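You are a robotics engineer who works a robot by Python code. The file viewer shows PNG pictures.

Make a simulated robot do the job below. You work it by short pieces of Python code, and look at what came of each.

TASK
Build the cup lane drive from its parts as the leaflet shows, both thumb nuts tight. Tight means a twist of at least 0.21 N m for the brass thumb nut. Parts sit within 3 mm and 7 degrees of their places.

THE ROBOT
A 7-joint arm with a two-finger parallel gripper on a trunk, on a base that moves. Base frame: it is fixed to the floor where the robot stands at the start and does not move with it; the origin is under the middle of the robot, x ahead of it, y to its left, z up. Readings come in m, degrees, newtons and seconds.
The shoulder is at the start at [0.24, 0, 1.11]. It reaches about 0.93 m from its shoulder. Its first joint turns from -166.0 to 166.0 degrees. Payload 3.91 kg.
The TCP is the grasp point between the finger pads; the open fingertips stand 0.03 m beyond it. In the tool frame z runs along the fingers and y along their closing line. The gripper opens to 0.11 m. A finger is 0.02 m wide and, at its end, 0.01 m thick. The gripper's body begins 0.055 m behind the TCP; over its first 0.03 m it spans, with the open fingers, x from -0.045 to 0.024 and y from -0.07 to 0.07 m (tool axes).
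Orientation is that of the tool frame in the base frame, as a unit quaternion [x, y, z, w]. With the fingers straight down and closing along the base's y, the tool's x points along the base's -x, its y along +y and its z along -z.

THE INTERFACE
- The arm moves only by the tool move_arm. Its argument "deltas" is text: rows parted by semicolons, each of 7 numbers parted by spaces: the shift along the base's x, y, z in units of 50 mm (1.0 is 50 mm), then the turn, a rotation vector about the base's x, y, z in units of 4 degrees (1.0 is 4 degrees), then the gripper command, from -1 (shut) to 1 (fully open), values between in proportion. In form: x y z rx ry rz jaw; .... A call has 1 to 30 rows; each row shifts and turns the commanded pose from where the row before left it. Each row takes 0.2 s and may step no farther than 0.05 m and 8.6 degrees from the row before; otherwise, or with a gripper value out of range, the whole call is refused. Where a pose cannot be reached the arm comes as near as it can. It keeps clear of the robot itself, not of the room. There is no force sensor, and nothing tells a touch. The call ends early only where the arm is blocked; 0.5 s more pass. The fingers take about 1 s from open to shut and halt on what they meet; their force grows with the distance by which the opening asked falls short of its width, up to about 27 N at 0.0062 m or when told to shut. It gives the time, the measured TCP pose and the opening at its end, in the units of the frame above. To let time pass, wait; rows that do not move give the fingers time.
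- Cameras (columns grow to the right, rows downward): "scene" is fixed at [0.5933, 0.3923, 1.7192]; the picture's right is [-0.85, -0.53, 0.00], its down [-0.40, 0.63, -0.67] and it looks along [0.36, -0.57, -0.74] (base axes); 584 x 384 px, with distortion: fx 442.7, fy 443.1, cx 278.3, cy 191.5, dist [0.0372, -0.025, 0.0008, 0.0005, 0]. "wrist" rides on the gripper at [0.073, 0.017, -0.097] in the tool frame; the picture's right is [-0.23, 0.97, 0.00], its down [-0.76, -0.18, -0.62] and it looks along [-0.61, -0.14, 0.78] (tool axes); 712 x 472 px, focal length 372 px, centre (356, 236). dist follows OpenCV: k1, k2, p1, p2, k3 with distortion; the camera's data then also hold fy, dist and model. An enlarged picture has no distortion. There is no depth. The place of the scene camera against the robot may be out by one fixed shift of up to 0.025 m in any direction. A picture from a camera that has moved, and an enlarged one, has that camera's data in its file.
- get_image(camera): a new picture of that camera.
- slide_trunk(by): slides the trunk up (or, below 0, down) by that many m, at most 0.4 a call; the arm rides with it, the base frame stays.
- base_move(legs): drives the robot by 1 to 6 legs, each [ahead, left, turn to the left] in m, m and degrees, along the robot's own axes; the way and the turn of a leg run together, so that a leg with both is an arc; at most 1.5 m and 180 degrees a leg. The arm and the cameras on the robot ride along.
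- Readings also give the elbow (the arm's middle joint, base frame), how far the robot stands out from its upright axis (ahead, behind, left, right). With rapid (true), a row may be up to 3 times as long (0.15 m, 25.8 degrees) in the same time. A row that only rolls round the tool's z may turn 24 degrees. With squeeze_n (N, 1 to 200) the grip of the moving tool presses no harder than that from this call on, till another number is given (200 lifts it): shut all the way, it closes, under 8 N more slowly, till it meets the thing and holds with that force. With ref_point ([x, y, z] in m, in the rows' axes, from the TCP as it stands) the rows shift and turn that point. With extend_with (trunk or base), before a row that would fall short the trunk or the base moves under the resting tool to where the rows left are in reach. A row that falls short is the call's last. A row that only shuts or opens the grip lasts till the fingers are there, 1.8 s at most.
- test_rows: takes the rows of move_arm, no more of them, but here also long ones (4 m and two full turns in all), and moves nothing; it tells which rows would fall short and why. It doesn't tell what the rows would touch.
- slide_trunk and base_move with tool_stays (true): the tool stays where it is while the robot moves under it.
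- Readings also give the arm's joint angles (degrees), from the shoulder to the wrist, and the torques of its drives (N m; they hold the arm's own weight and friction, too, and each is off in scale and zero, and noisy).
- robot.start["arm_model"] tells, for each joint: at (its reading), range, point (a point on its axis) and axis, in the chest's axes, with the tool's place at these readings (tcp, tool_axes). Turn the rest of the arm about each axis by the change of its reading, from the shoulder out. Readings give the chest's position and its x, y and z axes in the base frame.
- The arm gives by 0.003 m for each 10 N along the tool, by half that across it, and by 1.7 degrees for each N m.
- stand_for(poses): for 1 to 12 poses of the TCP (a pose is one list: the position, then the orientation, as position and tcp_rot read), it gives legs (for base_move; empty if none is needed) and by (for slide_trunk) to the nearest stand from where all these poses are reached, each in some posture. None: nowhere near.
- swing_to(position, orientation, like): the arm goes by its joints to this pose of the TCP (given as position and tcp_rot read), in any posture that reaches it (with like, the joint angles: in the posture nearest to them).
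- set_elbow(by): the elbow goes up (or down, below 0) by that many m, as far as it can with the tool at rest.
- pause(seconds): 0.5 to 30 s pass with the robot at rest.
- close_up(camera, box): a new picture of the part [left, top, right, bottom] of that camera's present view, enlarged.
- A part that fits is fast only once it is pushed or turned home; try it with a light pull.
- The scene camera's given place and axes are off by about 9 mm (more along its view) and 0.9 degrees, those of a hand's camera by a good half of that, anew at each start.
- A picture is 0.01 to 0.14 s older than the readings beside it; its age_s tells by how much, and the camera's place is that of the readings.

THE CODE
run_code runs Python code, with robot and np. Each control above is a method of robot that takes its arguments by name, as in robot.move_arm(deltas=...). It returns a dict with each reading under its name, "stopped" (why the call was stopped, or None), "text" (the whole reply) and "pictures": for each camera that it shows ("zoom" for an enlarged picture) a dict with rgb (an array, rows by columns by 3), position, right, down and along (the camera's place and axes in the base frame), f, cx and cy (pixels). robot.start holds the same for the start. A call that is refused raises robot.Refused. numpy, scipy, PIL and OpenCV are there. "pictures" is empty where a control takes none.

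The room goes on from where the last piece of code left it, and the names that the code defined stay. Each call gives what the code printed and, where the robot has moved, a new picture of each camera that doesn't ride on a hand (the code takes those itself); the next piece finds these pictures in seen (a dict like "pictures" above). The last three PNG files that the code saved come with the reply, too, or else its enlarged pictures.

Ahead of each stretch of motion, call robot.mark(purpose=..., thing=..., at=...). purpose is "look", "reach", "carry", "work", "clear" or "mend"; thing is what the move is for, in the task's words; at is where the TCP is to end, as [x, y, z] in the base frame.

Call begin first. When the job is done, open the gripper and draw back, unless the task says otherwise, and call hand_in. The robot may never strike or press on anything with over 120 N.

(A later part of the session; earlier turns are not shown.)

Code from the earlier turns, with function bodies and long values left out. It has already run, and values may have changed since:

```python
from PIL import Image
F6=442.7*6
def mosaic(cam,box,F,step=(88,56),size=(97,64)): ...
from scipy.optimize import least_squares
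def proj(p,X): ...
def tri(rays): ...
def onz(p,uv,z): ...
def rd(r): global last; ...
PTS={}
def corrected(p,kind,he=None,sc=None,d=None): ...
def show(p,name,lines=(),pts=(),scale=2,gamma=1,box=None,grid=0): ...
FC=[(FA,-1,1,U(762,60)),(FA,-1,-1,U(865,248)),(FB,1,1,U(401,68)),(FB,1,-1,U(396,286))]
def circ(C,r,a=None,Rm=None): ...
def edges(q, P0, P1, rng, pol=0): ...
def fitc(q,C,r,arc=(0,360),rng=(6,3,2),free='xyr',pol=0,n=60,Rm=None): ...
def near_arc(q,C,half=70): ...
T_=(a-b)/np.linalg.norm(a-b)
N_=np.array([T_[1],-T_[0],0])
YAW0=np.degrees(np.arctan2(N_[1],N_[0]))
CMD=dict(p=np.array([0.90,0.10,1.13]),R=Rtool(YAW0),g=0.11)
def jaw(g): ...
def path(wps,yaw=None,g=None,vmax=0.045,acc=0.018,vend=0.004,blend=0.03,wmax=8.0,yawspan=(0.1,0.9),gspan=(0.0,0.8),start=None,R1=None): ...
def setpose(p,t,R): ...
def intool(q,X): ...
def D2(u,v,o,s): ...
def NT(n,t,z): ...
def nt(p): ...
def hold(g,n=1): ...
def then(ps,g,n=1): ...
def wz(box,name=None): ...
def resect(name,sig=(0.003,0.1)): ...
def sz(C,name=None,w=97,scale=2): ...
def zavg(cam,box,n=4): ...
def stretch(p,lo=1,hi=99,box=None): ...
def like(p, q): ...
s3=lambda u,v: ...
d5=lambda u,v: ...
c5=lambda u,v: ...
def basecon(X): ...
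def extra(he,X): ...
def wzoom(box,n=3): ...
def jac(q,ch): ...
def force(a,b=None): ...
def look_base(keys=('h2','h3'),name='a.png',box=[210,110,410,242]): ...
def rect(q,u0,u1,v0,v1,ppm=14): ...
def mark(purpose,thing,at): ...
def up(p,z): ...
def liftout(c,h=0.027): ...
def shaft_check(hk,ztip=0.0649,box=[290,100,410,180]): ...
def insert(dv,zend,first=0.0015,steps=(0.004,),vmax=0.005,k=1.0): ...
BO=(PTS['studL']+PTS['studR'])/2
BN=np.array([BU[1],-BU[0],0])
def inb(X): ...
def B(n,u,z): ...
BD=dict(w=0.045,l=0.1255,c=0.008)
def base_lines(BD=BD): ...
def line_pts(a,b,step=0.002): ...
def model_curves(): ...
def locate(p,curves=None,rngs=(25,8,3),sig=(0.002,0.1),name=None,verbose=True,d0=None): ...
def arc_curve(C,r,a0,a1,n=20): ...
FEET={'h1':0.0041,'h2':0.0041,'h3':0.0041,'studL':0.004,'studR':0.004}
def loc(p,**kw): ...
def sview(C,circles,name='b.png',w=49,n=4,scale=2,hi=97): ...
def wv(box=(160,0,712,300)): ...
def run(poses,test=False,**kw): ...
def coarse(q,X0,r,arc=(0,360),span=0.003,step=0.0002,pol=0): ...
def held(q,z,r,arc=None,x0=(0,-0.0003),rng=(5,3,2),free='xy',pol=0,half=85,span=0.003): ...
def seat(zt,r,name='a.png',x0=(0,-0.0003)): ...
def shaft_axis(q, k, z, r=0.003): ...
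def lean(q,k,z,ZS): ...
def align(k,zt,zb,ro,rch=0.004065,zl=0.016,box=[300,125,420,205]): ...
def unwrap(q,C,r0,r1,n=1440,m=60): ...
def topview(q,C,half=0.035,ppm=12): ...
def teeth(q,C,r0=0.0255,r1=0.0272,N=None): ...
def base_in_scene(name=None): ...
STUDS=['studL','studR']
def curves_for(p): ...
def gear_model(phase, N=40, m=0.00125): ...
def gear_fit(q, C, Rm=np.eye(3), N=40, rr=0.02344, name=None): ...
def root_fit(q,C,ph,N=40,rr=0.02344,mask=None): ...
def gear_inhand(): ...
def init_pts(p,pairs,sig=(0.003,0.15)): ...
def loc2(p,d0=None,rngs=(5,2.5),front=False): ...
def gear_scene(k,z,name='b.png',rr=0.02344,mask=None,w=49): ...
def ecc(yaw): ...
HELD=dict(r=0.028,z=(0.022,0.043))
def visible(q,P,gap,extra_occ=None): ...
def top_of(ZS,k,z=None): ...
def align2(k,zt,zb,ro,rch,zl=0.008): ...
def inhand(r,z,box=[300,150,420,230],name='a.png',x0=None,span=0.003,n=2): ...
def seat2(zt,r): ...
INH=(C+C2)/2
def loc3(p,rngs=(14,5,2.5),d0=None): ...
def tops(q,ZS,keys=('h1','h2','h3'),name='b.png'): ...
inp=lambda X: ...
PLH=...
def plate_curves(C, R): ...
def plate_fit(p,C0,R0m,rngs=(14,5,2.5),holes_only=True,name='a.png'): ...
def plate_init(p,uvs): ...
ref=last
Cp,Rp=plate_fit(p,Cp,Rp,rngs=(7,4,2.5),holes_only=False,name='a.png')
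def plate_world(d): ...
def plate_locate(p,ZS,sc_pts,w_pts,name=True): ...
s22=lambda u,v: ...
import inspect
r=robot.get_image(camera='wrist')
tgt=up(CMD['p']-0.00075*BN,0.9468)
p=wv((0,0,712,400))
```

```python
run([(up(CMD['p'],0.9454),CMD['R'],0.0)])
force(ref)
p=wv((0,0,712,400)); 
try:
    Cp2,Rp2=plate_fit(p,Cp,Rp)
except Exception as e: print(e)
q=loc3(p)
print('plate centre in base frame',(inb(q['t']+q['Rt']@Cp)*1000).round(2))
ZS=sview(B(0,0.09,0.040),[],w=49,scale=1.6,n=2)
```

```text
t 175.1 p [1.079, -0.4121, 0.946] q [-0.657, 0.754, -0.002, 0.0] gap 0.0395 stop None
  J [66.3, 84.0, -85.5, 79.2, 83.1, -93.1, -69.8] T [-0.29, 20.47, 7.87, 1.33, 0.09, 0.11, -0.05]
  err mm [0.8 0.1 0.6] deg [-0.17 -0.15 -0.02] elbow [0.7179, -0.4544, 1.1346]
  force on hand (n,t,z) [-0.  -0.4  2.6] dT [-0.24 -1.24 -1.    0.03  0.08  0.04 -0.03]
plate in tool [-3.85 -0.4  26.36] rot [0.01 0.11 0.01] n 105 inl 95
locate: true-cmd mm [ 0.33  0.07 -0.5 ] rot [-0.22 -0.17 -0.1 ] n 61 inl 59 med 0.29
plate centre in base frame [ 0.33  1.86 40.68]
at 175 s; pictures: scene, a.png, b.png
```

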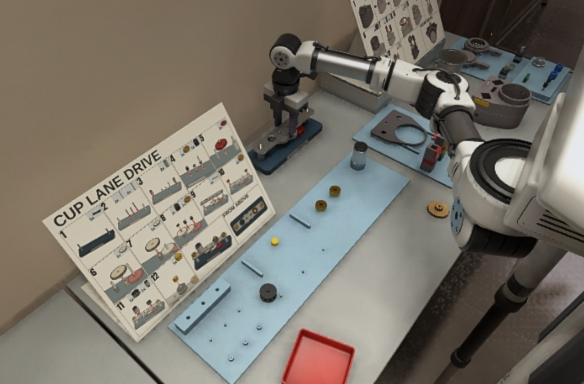

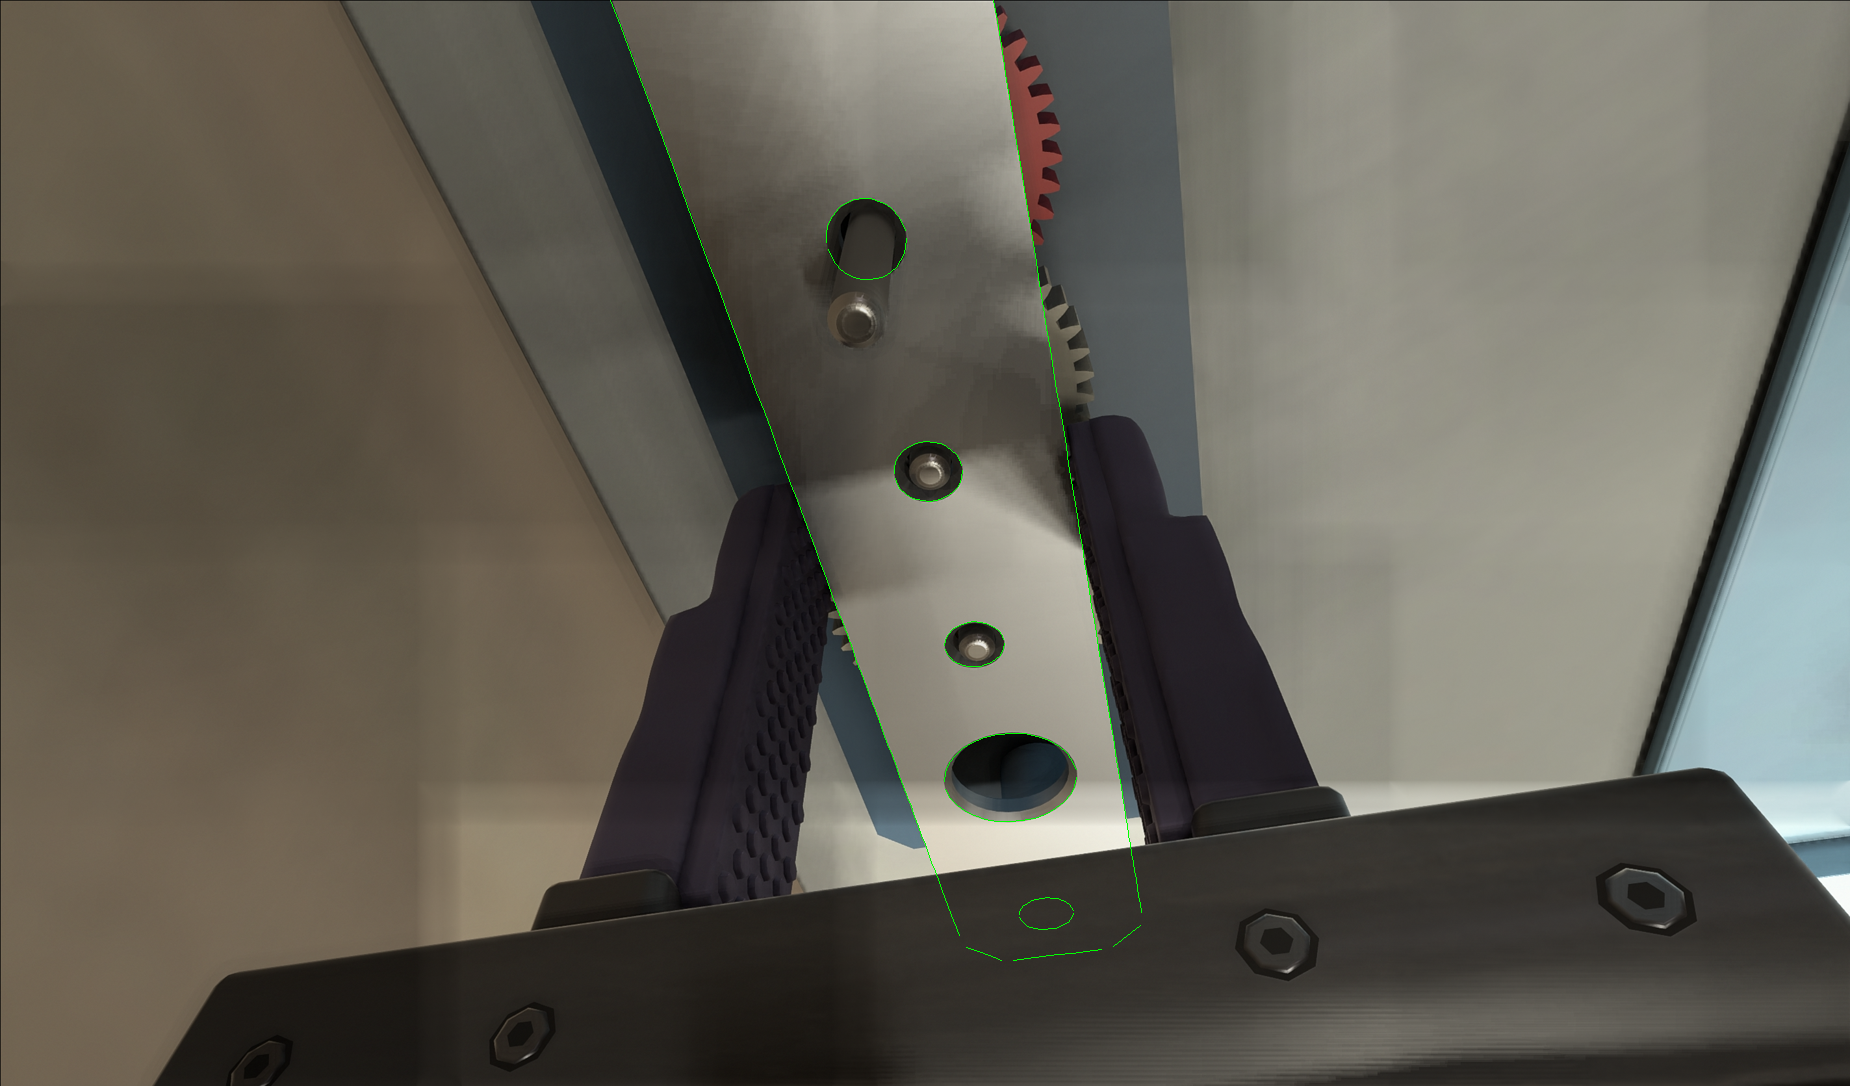

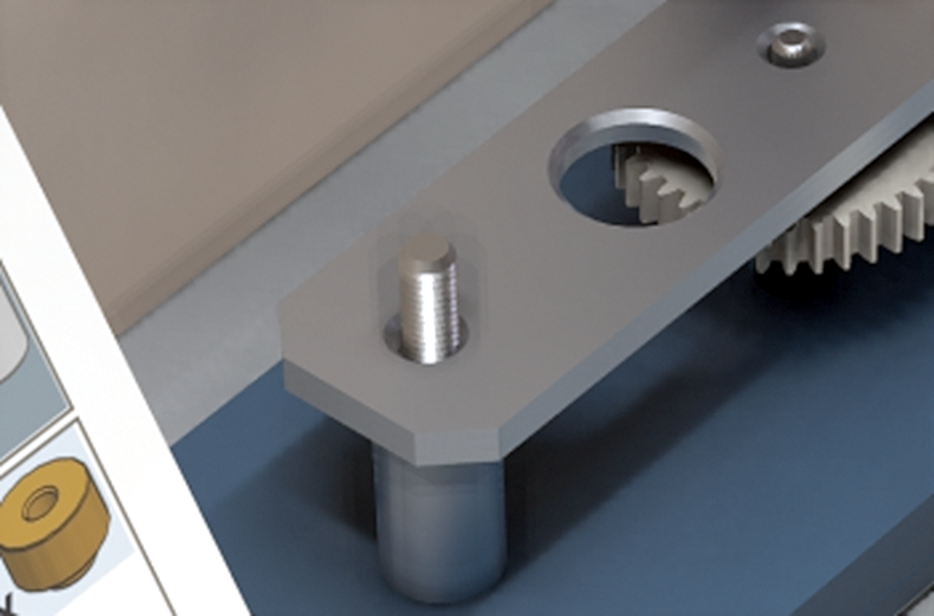

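```python
print({k:np.round(v,4).tolist() for k,v in PTS.items() if 'nut' in k or 'stud' in k}, BD)
YN=YAW0+120
mark('clear','top plate',up(CMD['p'],0.985))
run(hold(0.050,2))
hov=up(PTS['nut2']-ecc(YN),0.935)
mark('reach','thumb nut',up(hov,0.901))
ps=path([up(CMD['p'],0.995),up(hov+0.02*N_,0.985),hov],yaw=YN,g=0.046,yawspan=(0.2,0.85),gspan=(0.3,0.8),blend=0.03)
run(ps)
p=wv((0,0,712,400)); qn2=corrected(p,'wrist'); show(p,'a.png',scale=0.5)
ZS=sview(B(0,0,0.040),[],w=110,scale=1.6,n=2)
```

```text
{'nut1': [0.8802, -0.2535, 0.8823], 'nut2': [0.8734, -0.3143, 0.8819], 'studR': [1.0654, -0.509, 0.9361], 'studL': [1.0926, -0.3113, 0.9361]} {'w': 0.045, 'l': 0.1248, 'c': 0.008}
t 176.0 p [1.0779, -0.4124, 0.9457] q [-0.657, 0.754, -0.002, 0.0] gap 0.0496 stop None
  J [66.3, 83.9, -85.6, 79.2, 83.0, -93.0, -69.8] T [-0.1, 20.98, 8.25, 1.4, 0.05, 0.07, -0.05]
  err mm [-0.3 -0.2  0.3] deg [-0.17 -0.15 -0.02] elbow [0.7179, -0.4544, 1.1346]
t 179.0 p [0.8734, -0.3134, 0.9347] q [0.829, -0.559, 0.003, 0.0] gap 0.0459 stop None
  J [92.3, 80.5, -89.6, 129.2, 82.5, -96.2, -75.7] T [-0.59, 14.35, 7.66, 1.53, 0.08, 0.03, -0.02]
  err mm [-1.3 -1.6 -0.3] deg [-0.19 -0.28  0.19] elbow [0.5646, -0.4973, 1.1033]
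at 179 s; pictures: scene, a.png, b.png
```

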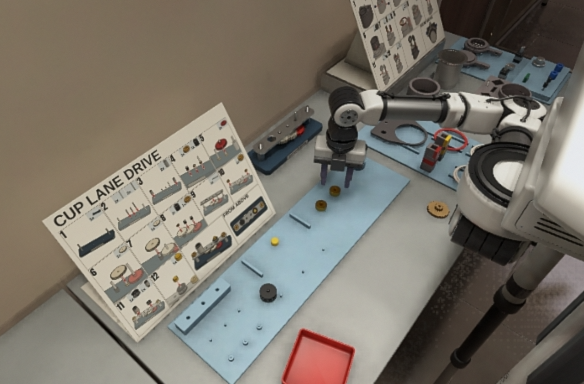

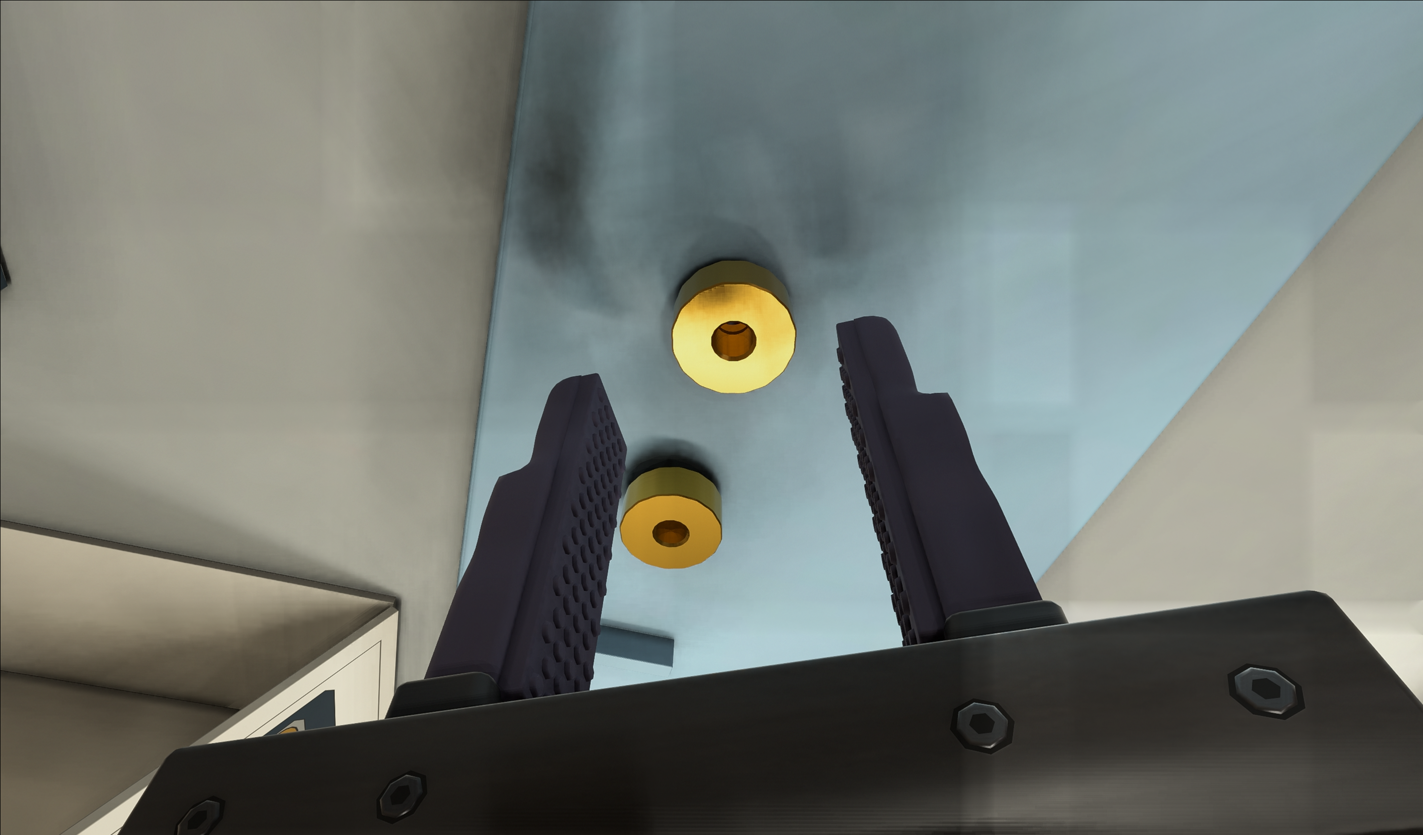

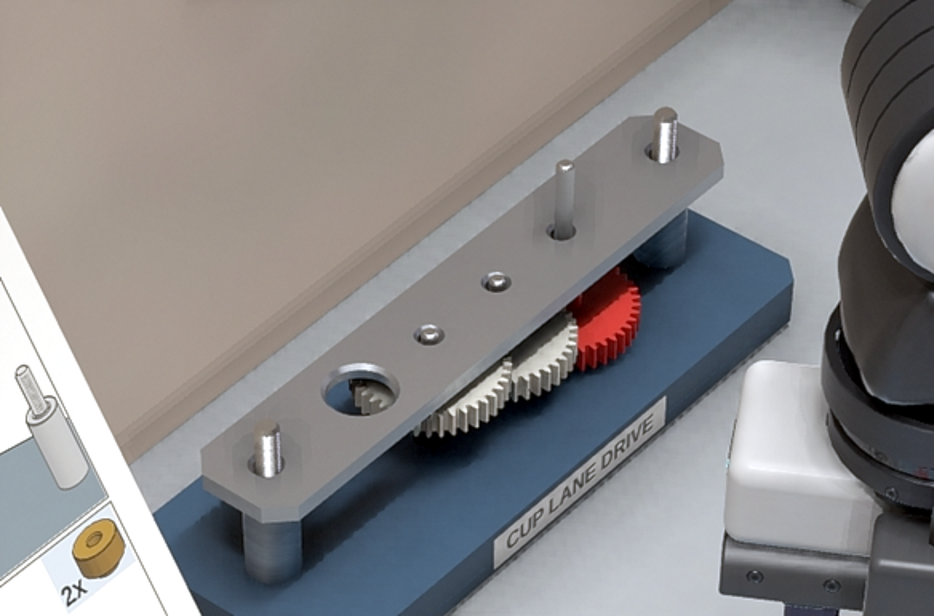

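```python
Z=like(zavg('wrist',[307,115,427,210],3),qn2)
X0=onz(qn2,np.array([733/0.5,338/0.5]),0.885) if False else None
Ct,rt=held(Z,0.050,0.0137,free='xyr',x0=(0.002,0.002),span=0.004)
Ci,ri,e_,n_=fitc(Z,Ct,0.005,free='xyr',rng=(8,4,2)); print('bore',(intool(Z,Ci)*1000).round(2),ri*1000,e_,n_)
show(stretch(Z,0.5,99.5),'a.png',[proj(Z,circ(Ct,rt))],scale=1.6)
ZS=sview(up(PTS['nut2'],0.877),[(Ct,rt)],w=49,scale=1.6)
Cs,rs,e_,n_=fitc(ZS,Ct,rt,free='xyr'); print(Ct,Cs,rs,e_)
print('tri',tri([ (Z,proj(Z,Ct)),(ZS,proj(ZS,Cs))]) if False else '')
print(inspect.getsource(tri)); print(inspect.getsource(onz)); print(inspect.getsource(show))
Lz=zavg('scene',[170,130,276,290],2) if False else mosaic('scene',[100,130,280,320],F6,step=(48,32),size=(60,40))
show(Lz,'c.png',scale=1.2)
```

```text
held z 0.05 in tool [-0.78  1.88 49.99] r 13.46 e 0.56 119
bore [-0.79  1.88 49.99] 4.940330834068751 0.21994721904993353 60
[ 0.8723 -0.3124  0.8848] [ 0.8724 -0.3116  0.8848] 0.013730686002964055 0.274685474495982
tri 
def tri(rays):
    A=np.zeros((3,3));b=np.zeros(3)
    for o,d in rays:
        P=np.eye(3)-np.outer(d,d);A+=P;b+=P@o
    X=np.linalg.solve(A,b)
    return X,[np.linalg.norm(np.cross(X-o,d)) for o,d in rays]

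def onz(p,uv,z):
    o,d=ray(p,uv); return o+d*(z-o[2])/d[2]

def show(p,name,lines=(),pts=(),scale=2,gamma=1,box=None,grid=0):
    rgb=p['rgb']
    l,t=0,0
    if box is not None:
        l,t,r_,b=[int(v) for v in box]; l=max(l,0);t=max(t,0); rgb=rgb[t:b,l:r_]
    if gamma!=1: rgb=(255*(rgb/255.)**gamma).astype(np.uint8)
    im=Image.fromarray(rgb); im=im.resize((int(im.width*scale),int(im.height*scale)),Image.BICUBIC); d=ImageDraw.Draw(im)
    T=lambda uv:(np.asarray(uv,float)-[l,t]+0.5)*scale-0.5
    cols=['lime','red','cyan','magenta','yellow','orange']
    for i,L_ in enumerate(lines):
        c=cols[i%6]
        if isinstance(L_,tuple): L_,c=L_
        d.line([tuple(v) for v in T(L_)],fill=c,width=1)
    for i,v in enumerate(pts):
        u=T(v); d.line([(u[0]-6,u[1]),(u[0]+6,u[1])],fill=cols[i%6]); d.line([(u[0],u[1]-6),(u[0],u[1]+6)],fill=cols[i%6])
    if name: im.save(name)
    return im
at 179 s; pictures: a.png, b.png, c.png
```

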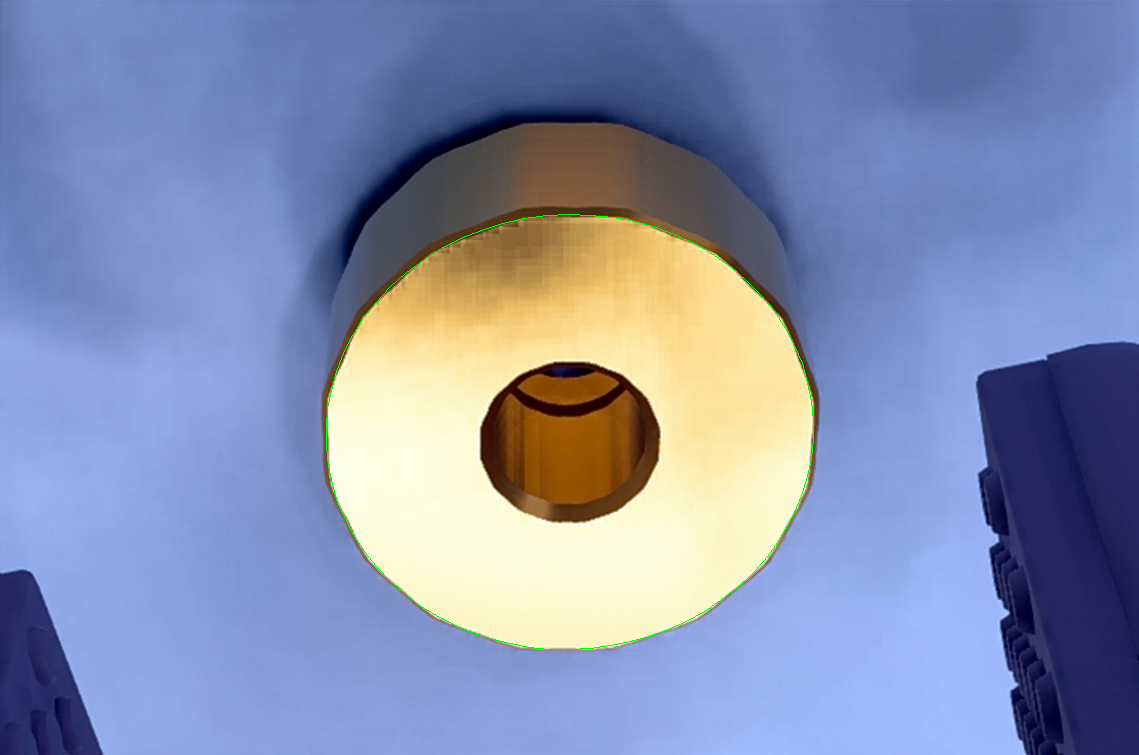

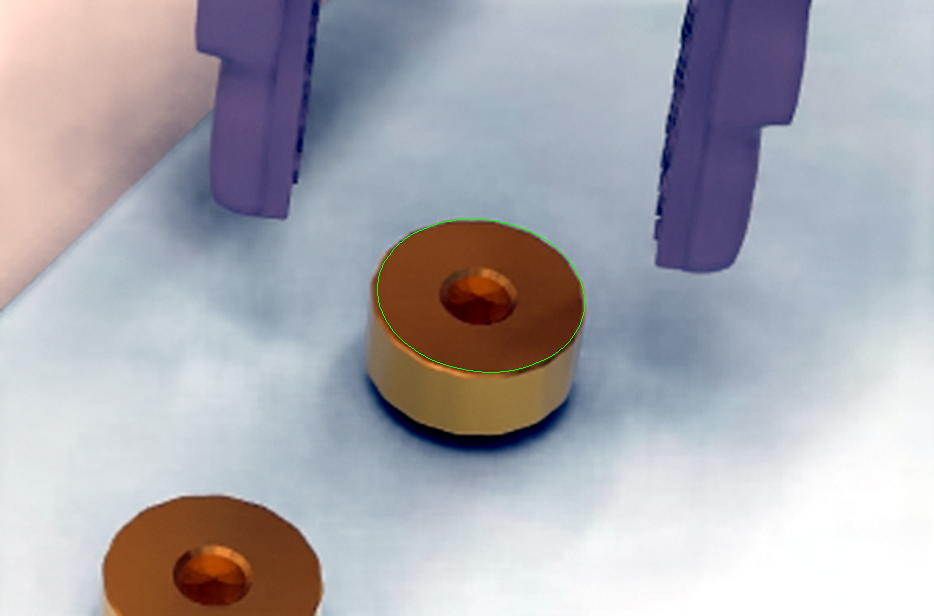

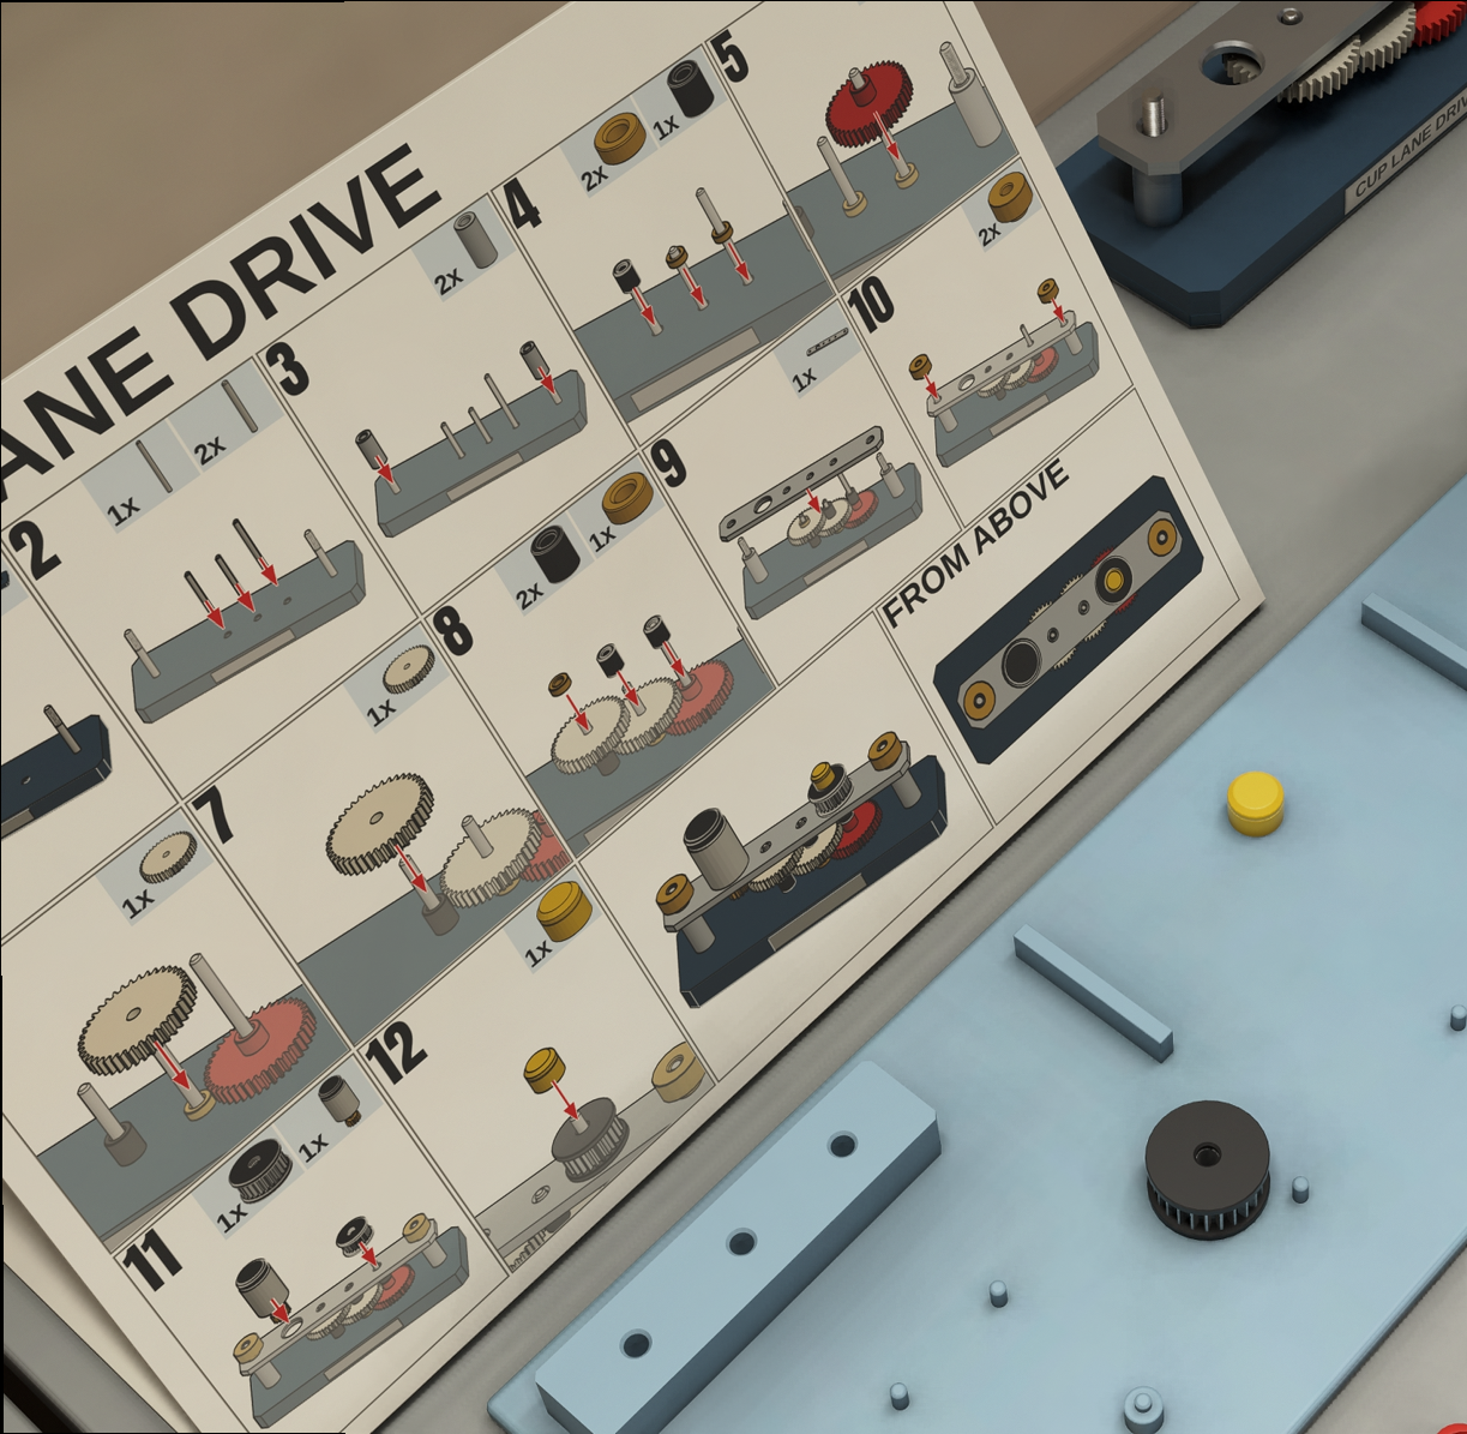

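```python
def nutphase(Z,C,r=0.0135,rng=7):
    a=np.radians(np.arange(0,360,1.5)); P=circ(C,r,a); e,nn,ok=edges(Z,P,circ(C,r*1.01,a),rng)
    X=np.array([onz(Z,u,C[2]) for u in e]); d=X-C; ang=np.arctan2(d[:,1],d[:,0]); rr=np.hypot(d[:,0],d[:,1])
    out=[]
    for N in (12,16,18,20,24):
        A=np.c_[np.ones(len(a)),np.cos(ang),np.sin(ang),np.cos(2*ang),np.sin(2*ang),np.cos(N*ang),np.sin(N*ang)]
        s=least_squares(lambda x:(A@x-rr*1000)[ok],np.r_[r*1000,np.zeros(6)],loss='cauchy',f_scale=0.05).x
        out.append((N,np.hypot(s[5],s[6]),np.degrees(np.arctan2(s[6],s[5]))/N))
    print([(n,round(float(m),3),round(float(ph),1)) for n,m,ph in out])
    N,m,ph=out[1]; flat=(ph+11.25)%22.5   # direction of a flat's normal, base frame
    return flat
fl=nutphase(Z,Ct); print('flat normal',fl,'hand yaw options rel',[round(fl+22.5*k-YAW0,1) for k in range(3,7)])
print(nt(PTS['studL']),nt(PTS['studR']),INH,FC)
print(robot.test_rows.__doc__)
```

```text
[(12, 0.007, 10.0), (16, 0.086, -2.7), (18, 0.003, 2.5), (20, 0.004, -2.0), (24, 0.013, 2.0)]
flat normal 8.598653592013425 hand yaw options rel [np.float64(84.3), np.float64(106.8), np.float64(129.3), np.float64(151.8)]
[ 1.1258 -0.1528  0.9361] [ 1.127  -0.3524  0.9361] [ 0.0017 -0.0004  0.0213] [({'position': array([ 0.7669, -0.0298,  1.2894]), 'right': array([0.2308, 0.973 , 0.0008]), 'down': array([ 0.7605, -0.181 ,  0.6237]), 'along': array([ 0.607 , -0.1434, -0.7817]), 'f': 975.0, 'cx': 725.7, 'cy': 120.6, 'age_s': 0.027, 'rgb': array([[[142, 141, 130],
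        [141, 139, 128],
        [142, 140, 129],
        ...,
        [ 45,  53,  53],
        [ 46,  53,  54],
        [ 46,  53,  54]],

       [[143, 141, 130],
        [141, 140, 128],
        [143, 140, 130],
        ...,
        [ 42,  47,  46],
        [ 41,  46,  45],
        [ 42,  46,  45]],

       [[143, 141, 129],
        [143, 141, 130],
        [141, 139, 129],
        ...,
        [ 59,  61,  55],
        [ 65,  66,  60],
        [ 70,  71,  65]],

       ...,

       [[ 32,  30,  27],
        [ 26,  24,  23],
        [ 21,  20,  19],
        ...,
        [ 32,  31,  28],
        [ 30,  30,  27],
        [ 32,  31,  29]],

       [[ 27,  24,  22],
        [ 22,  20,  19],
        [ 21,  20,  19],
        ...,
        [ 33,  32,  29],
        [ 33,  31,  30],
        [ 32,  31,  29]],

       [[ 25,  22,  21],
        [ 22,  20,  19],
        [ 21,  20,  19],
        ...,
        [ 34,  32,  30],
        [ 34,  32,  30],
        [ 33,  31,  29]]], shape=(472, 712, 3), dtype=uint8)}, -1, 1, array([380.75,  29.75])), ({'position': array([ 0.7669, -0.0298,  1.2894]), 'right': array([0.2308, 0.973 , 0.0008]), 'down': array([ 0.7605, -0.181 ,  0.6237]), 'along': array([ 0.607 , -0.1434, -0.7817]), 'f': 975.0, 'cx': 725.7, 'cy': 120.6, 'age_s': 0.027, 'rgb': array([[[142, 141, 130],
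        [141, 139, 128],
        [142, 140, 129],
        ...,
        [ 45,  53,  53],
        [ 46,  53,  54],
        [ 46,  53,  54]],

       [[143, 141, 130],
        [141, 140, 128],
        [143, 140, 130],
        ...,
        [ 42,  47,  46],
        [ 41,  46,  45],
        [ 42,  46,  45]],

       [[143, 141, 129],
        [143, 141, 130],
        [141, 139, 129],
        ...,
        [ 59,  61,  55],
        [ 65,  66,  60],
        [ 70,  71,  65]],

       ...,

       [[ 32,  30,  27],
        [ 26,  24,  23],
        [ 21,  20,  19],
        ...,
        [ 32,  31,  28],
        [ 30,  30,  27],
        [ 32,  31,  29]],

       [[ 27,  24,  22],
        [ 22,  20,  19],
        [ 21,  20,  19],
        ...,
        [ 33,  32,  29],
        [ 33,  31,  30],
        [ 32,  31,  29]],

       [[ 25,  22,  21],
        [ 22,  20,  19],
        [ 21,  20,  19],
        ...,
        [ 34,  32,  30],
        [ 34,  32,  30],
        [ 33,  31,  29]]], shape=(472, 712, 3), dtype=uint8)}, -1, -1, array([432.25, 123.75])), ({'position': array([ 0.7669, -0.0298,  1.2894]), 'right': array([0.2308, 0.973 , 0.0008]), 'down': array([ 0.7605, -0.181 ,  0.6237]), 'along': array([ 0.607 , -0.1434, -0.7817]), 'f': 923.7, 'cx': -172.4, 'cy': 263.3, 'age_s': 0.027, 'rgb': array([[[135, 156, 158],
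        [136, 156, 159],
        [137, 155, 159],
        ...,
        [157, 156, 143],
        [157, 155, 142],
        [158, 156, 141]],

       [[138, 159, 162],
        [137, 157, 161],
        [138, 157, 161],
        ...,
        [157, 155, 142],
        [156, 154, 141],
        [157, 156, 141]],

       [[139, 160, 162],
        [140, 160, 163],
        [140, 159, 162],
        ...,
        [156, 154, 142],
        [157, 155, 142],
        [157, 155, 142]],

       ...,

       [[103, 107,  99],
        [103, 106,  98],
        [104, 106,  98],
        ...,
        [ 48,  46,  43],
        [ 49,  47,  45],
        [ 50,  48,  46]],

       [[103, 106,  99],
        [103, 106,  99],
        [104, 106,  98],
        ...,
        [ 70,  67,  64],
        [ 73,  71,  68],
        [ 77,  74,  71]],

       [[103, 105,  98],
        [103, 105,  97],
        [105, 106,  98],
        ...,
        [ 91,  87,  84],
        [ 93,  89,  86],
        [ 95,  91,  88]]], shape=(472, 712, 3), dtype=uint8)}, 1, 1, array([200.25,  33.75])), ({'position': array([ 0.7669, -0.0298,  1.2894]), 'right': array([0.2308, 0.973 , 0.0008]), 'down': array([ 0.7605, -0.181 ,  0.6237]), 'along': array([ 0.607 , -0.1434, -0.7817]), 'f': 923.7, 'cx': -172.4, 'cy': 263.3, 'age_s': 0.027, 'rgb': array([[[135, 156, 158],
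        [136, 156, 159],
        [137, 155, 159],
        ...,
        [157, 156, 143],
        [157, 155, 142],
        [158, 156, 141]],

       [[138, 159, 162],
        [137, 157, 161],
        [138, 157, 161],
        ...,
        [157, 155, 142],
        [156, 154, 141],
        [157, 156, 141]],

       [[139, 160, 162],
        [140, 160, 163],
        [140, 159, 162],
        ...,
        [156, 154, 142],
        [157, 155, 142],
        [157, 155, 142]],

       ...,

       [[103, 107,  99],
        [103, 106,  98],
        [104, 106,  98],
        ...,
        [ 48,  46,  43],
        [ 49,  47,  45],
        [ 50,  48,  46]],

       [[103, 106,  99],
        [103, 106,  99],
        [104, 106,  98],
        ...,
        [ 70,  67,  64],
        [ 73,  71,  68],
        [ 77,  74,  71]],

       [[103, 105,  98],
        [103, 105,  97],
        [105, 106,  98],
        ...,
        [ 91,  87,  84],
        [ 93,  89,  86],
        [ 95,  91,  88]]], shape=(472, 712, 3), dtype=uint8)}, 1, -1, array([197.75, 142.75]))]
None
at 179 s; pictures: none, as the robot has not moved
```

```python
YN2=YAW0+106.8
d=qn2['Rt']@np.array([-0.00079,0.00223,0]); d[2]=0
G=up(CMD['p']+0.9*d+ecc(YN)-ecc(YN2),0.9018)
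mark('reach','thumb nut',G)
ps=path([up(G,0.920),G],yaw=YN2,g=0.036,yawspan=(0.0,0.55),gspan=(0.3,1.0),blend=0.008,vmax=0.012)
run(ps+[(G,ps[-1][1],0.0)]*2)
Cn,Cn2,Zn=inhand(0.00494,0.0168,box=[300,140,430,240],x0=(0,-0.0003))
Co,ro=held(Zn,0.0168,0.01346,free='xyr',x0=Cn[:2]); print('by size',(Zn['position']+(Co-Zn['position'])*0.01346/ro)*1000)
```

```text
t 180.9 p [0.8734, -0.3132, 0.901] q [0.758, -0.652, 0.0, 0.0] gap 0.027 stop None
  J [93.1, 77.1, -93.7, 128.6, 77.6, -95.1, -63.3] T [-0.11, 13.96, 7.44, 2.41, 0.05, 0.0, -0.07]
  err mm [ 0.7 -1.1 -0.8] deg [-0.   -0.   -0.03] elbow [0.5607, -0.4921, 1.0813]
held z 0.0168 in tool [ 0.56 -0.19 16.8 ] r 5.0 e 0.29 119
  by size [ 1.45 -0.   15.52]
held z 0.0168 in tool [ 0.57 -0.17 16.8 ] r 13.39 e 0.51 82
by size [ 0.1608 -0.2585 17.3903]
at 181 s; pictures: scene, a.png
```

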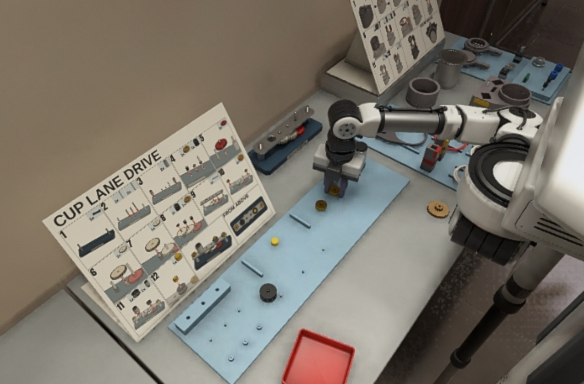

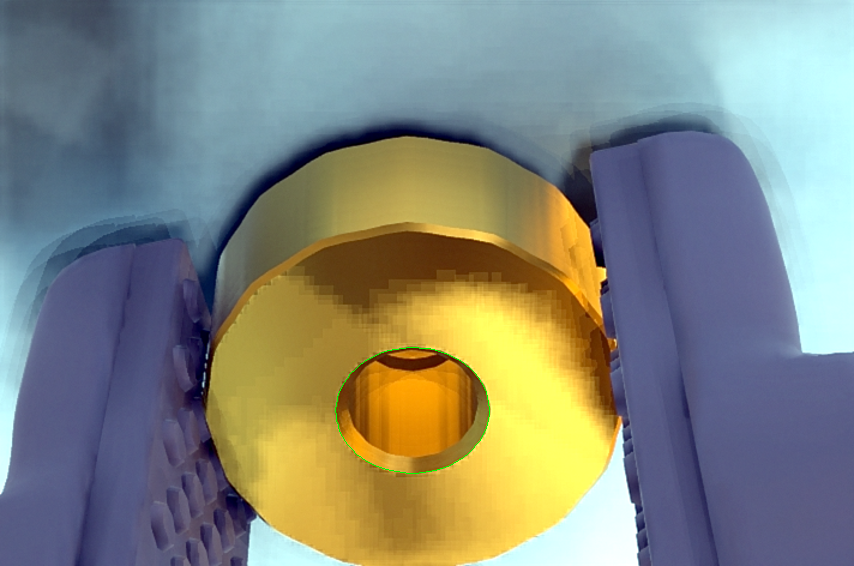

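```python
NUTC=np.array([0.00056,-0.0002,0.0168])
Rg=CMD['R'].as_matrix()
hov=up(PTS['studR']-Rg@np.r_[NUTC[:2],0]-ecc(YN2),0.990)
mark('carry','thumb nut',up(hov,0.972))
ps=path([up(CMD['p']+0.01*N_,0.985),up(hov-0.03*N_+0.01*T_,1.003),hov],blend=[0.04,0.02])
run(ps); ref=last
p=wv((0,0,712,400)); show(p,'a.png',scale=0.65)
ZS=sview(up(PTS['studR'],0.945),[(PTS['studR'],0.0032)],w=60,scale=1.6,n=2)
```

```text
t 183.6 p [1.0668, -0.5067, 0.9898] q [0.758, -0.652, 0.0, 0.0] gap 0.027 stop None
  J [68.2, 88.7, -82.7, 67.0, 86.0, -96.1, -100.2] T [-0.45, 22.34, 7.86, 0.61, -0.07, 0.11, -0.04]
  err mm [ 0.2 -0.4 -0.2] deg [-0.   -0.   -0.03] elbow [0.7108, -0.4631, 1.1568]
at 184 s; pictures: scene, a.png, b.png
```

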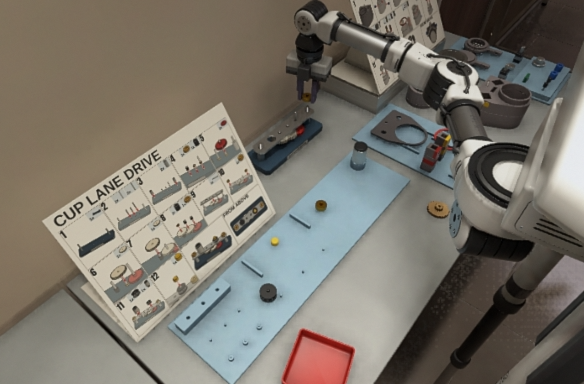

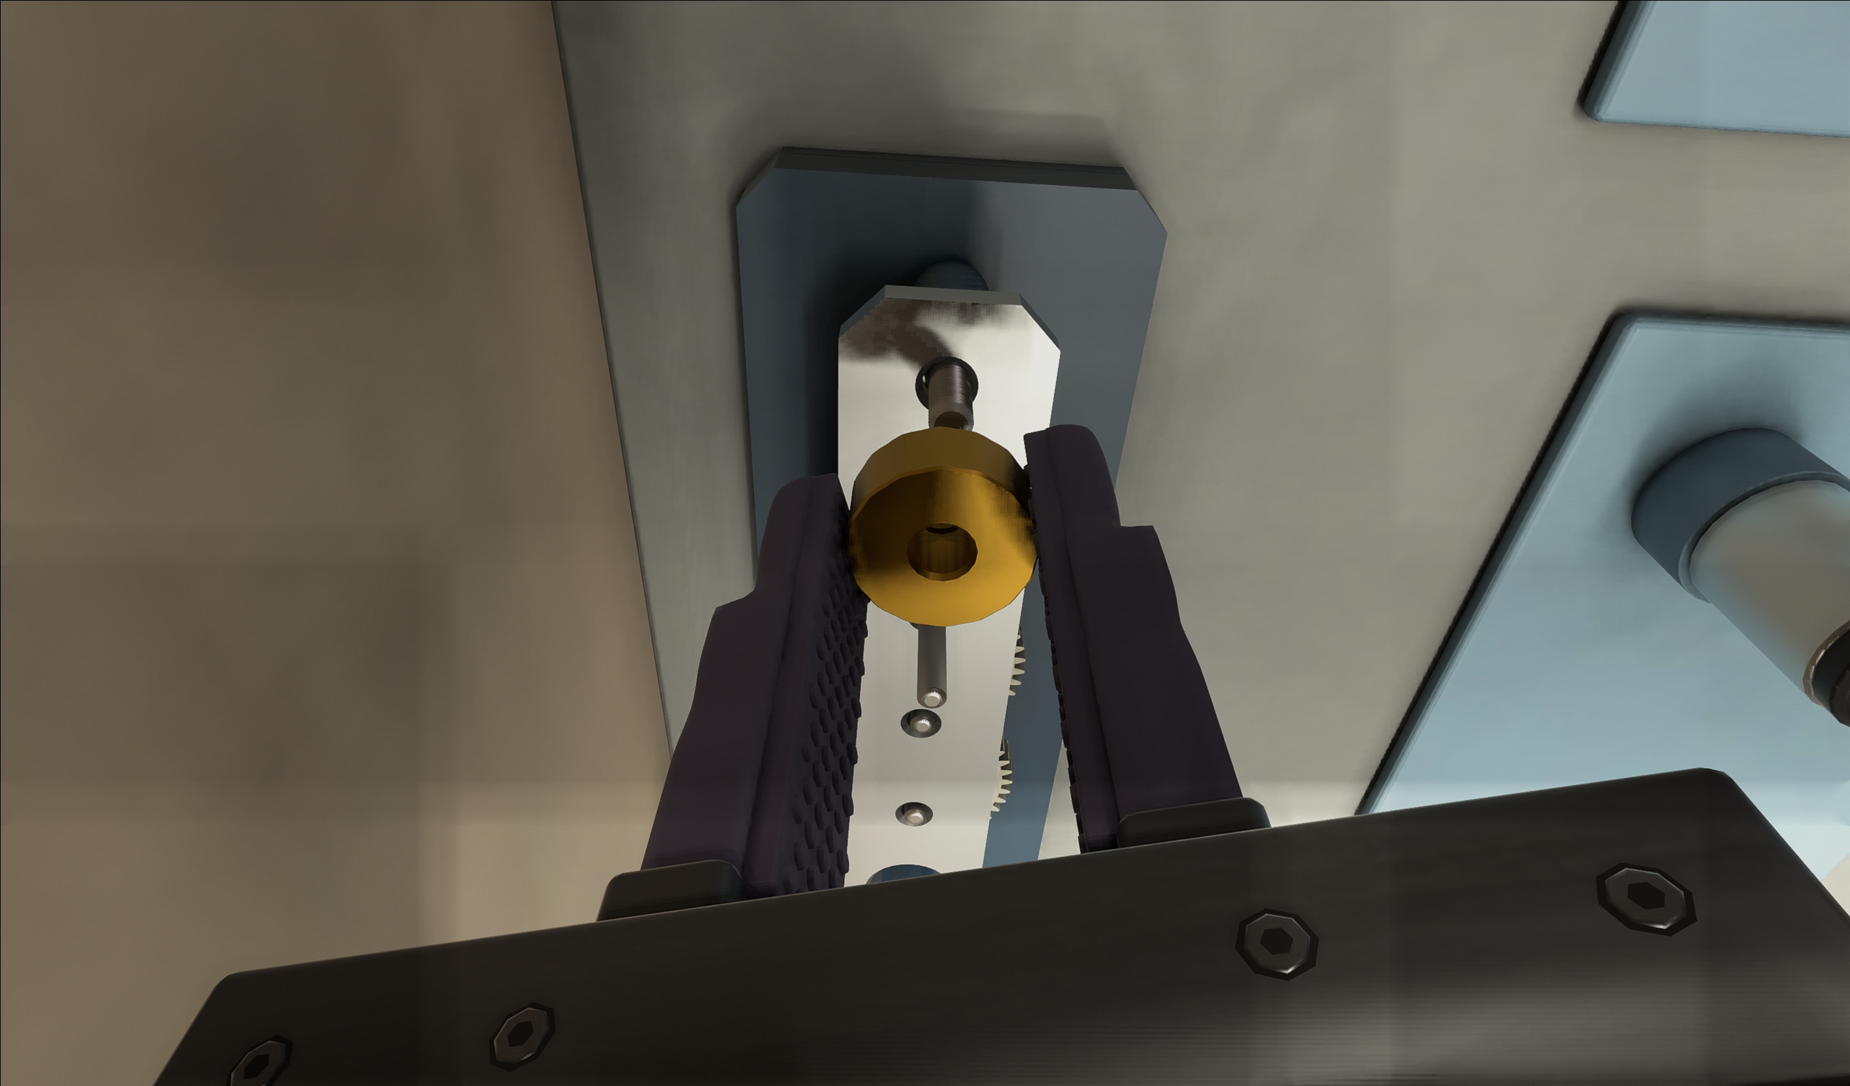

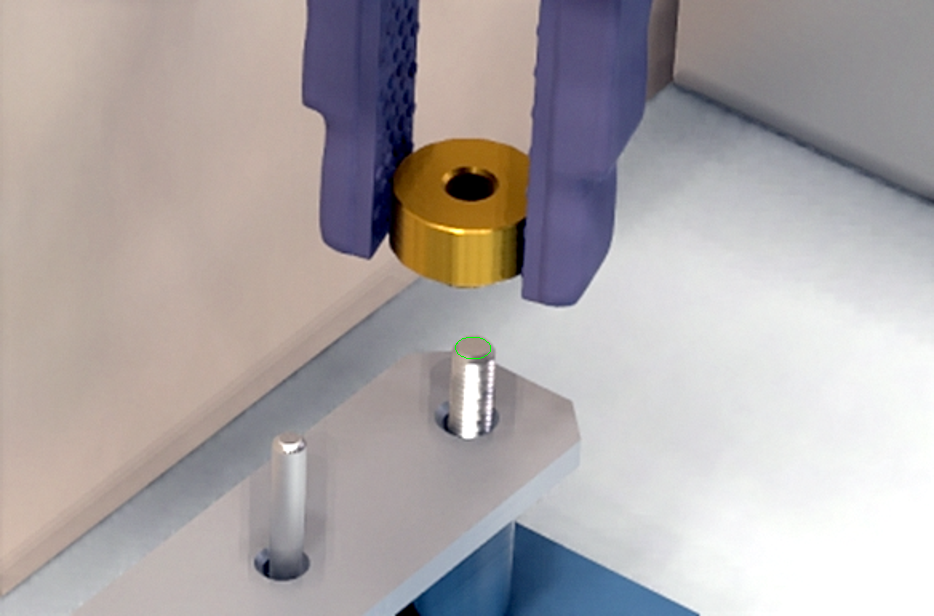

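```python
print(HELD,STUDS,FEET,PLH)
q=locate(p,model_curves(),rngs=(14,5,2.5),d0=np.r_[0.5*ecc(YN2),0,0,0])
Z=like(zavg('wrist',[320,105,410,185],3),q)
Cn,Cn2,Zn=inhand(0.00494,0.0168,box=[300,150,430,250],x0=(0,-0.0003),name=None)
Xn=q['t']+q['Rt']@(Cn+[0,0,0.018]); print('nut bottom',inb(Xn)*1000,'stud',inb(PTS['studR'])*1000)
Ch_,rh_,e_,n_=fitc(Z,up(PTS['studR'],BO[2]+0.042),0.0058,free='xyr',arc=near_arc(Z,PTS['studR'],110),rng=(10,5,3)); print('plate hole',inb(Ch_)*1000,rh_,e_,n_)
show(stretch(Z,0.5,98),'a.png',[proj(Z,circ(PTS['studR'],0.0032)),proj(Z,circ(PTS['studR']-[0,0,0.001],0.004)),proj(Z,circ(Ch_,rh_)),proj(Z,circ(up(Xn,0.9361),0.004))],scale=1.6)
Xt=q['t']+q['Rt']@Cn
ZS=sview(up(PTS['studR'],0.955),[(PTS['studR'],0.0032),(Xt,0.00494),(Xt,0.0135),(Xt+[0,0,-0.012],0.0138)],w=49,scale=1.8,n=3)
```

```text
{'r': 0, 'z': (0.02, 0.037)} ['studL', 'studR'] {'studL': 0.009, 'studR': 0.009} {'e1': (0.0998, 0.0058), 'big': (0.0557, 0.01235), 'h1': (0.0216, 0.00493), 'h2': (-0.01215, 0.00493), 'h3': (-0.0459, 0.00493), 'e2': (-0.0998, 0.0058)}
locate: true-cmd mm [ 0.57 -2.14  0.18] rot [-0.03 -0.04 -0.06] n 90 inl 88 med 0.18
held z 0.0168 in tool [ 0.61 -0.2  16.8 ] r 4.98 e 0.26 120
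  by size [ 1.31 -0.05 15.79]
nut bottom [  2.0248 -99.4661  77.6346] stud [ -0.     -99.7902  58.3657]
plate hole [  0.6677 -99.4626  42.    ] 0.005807933549374294 0.15611692746949957 36
at 184 s; pictures: a.png, b.png
```

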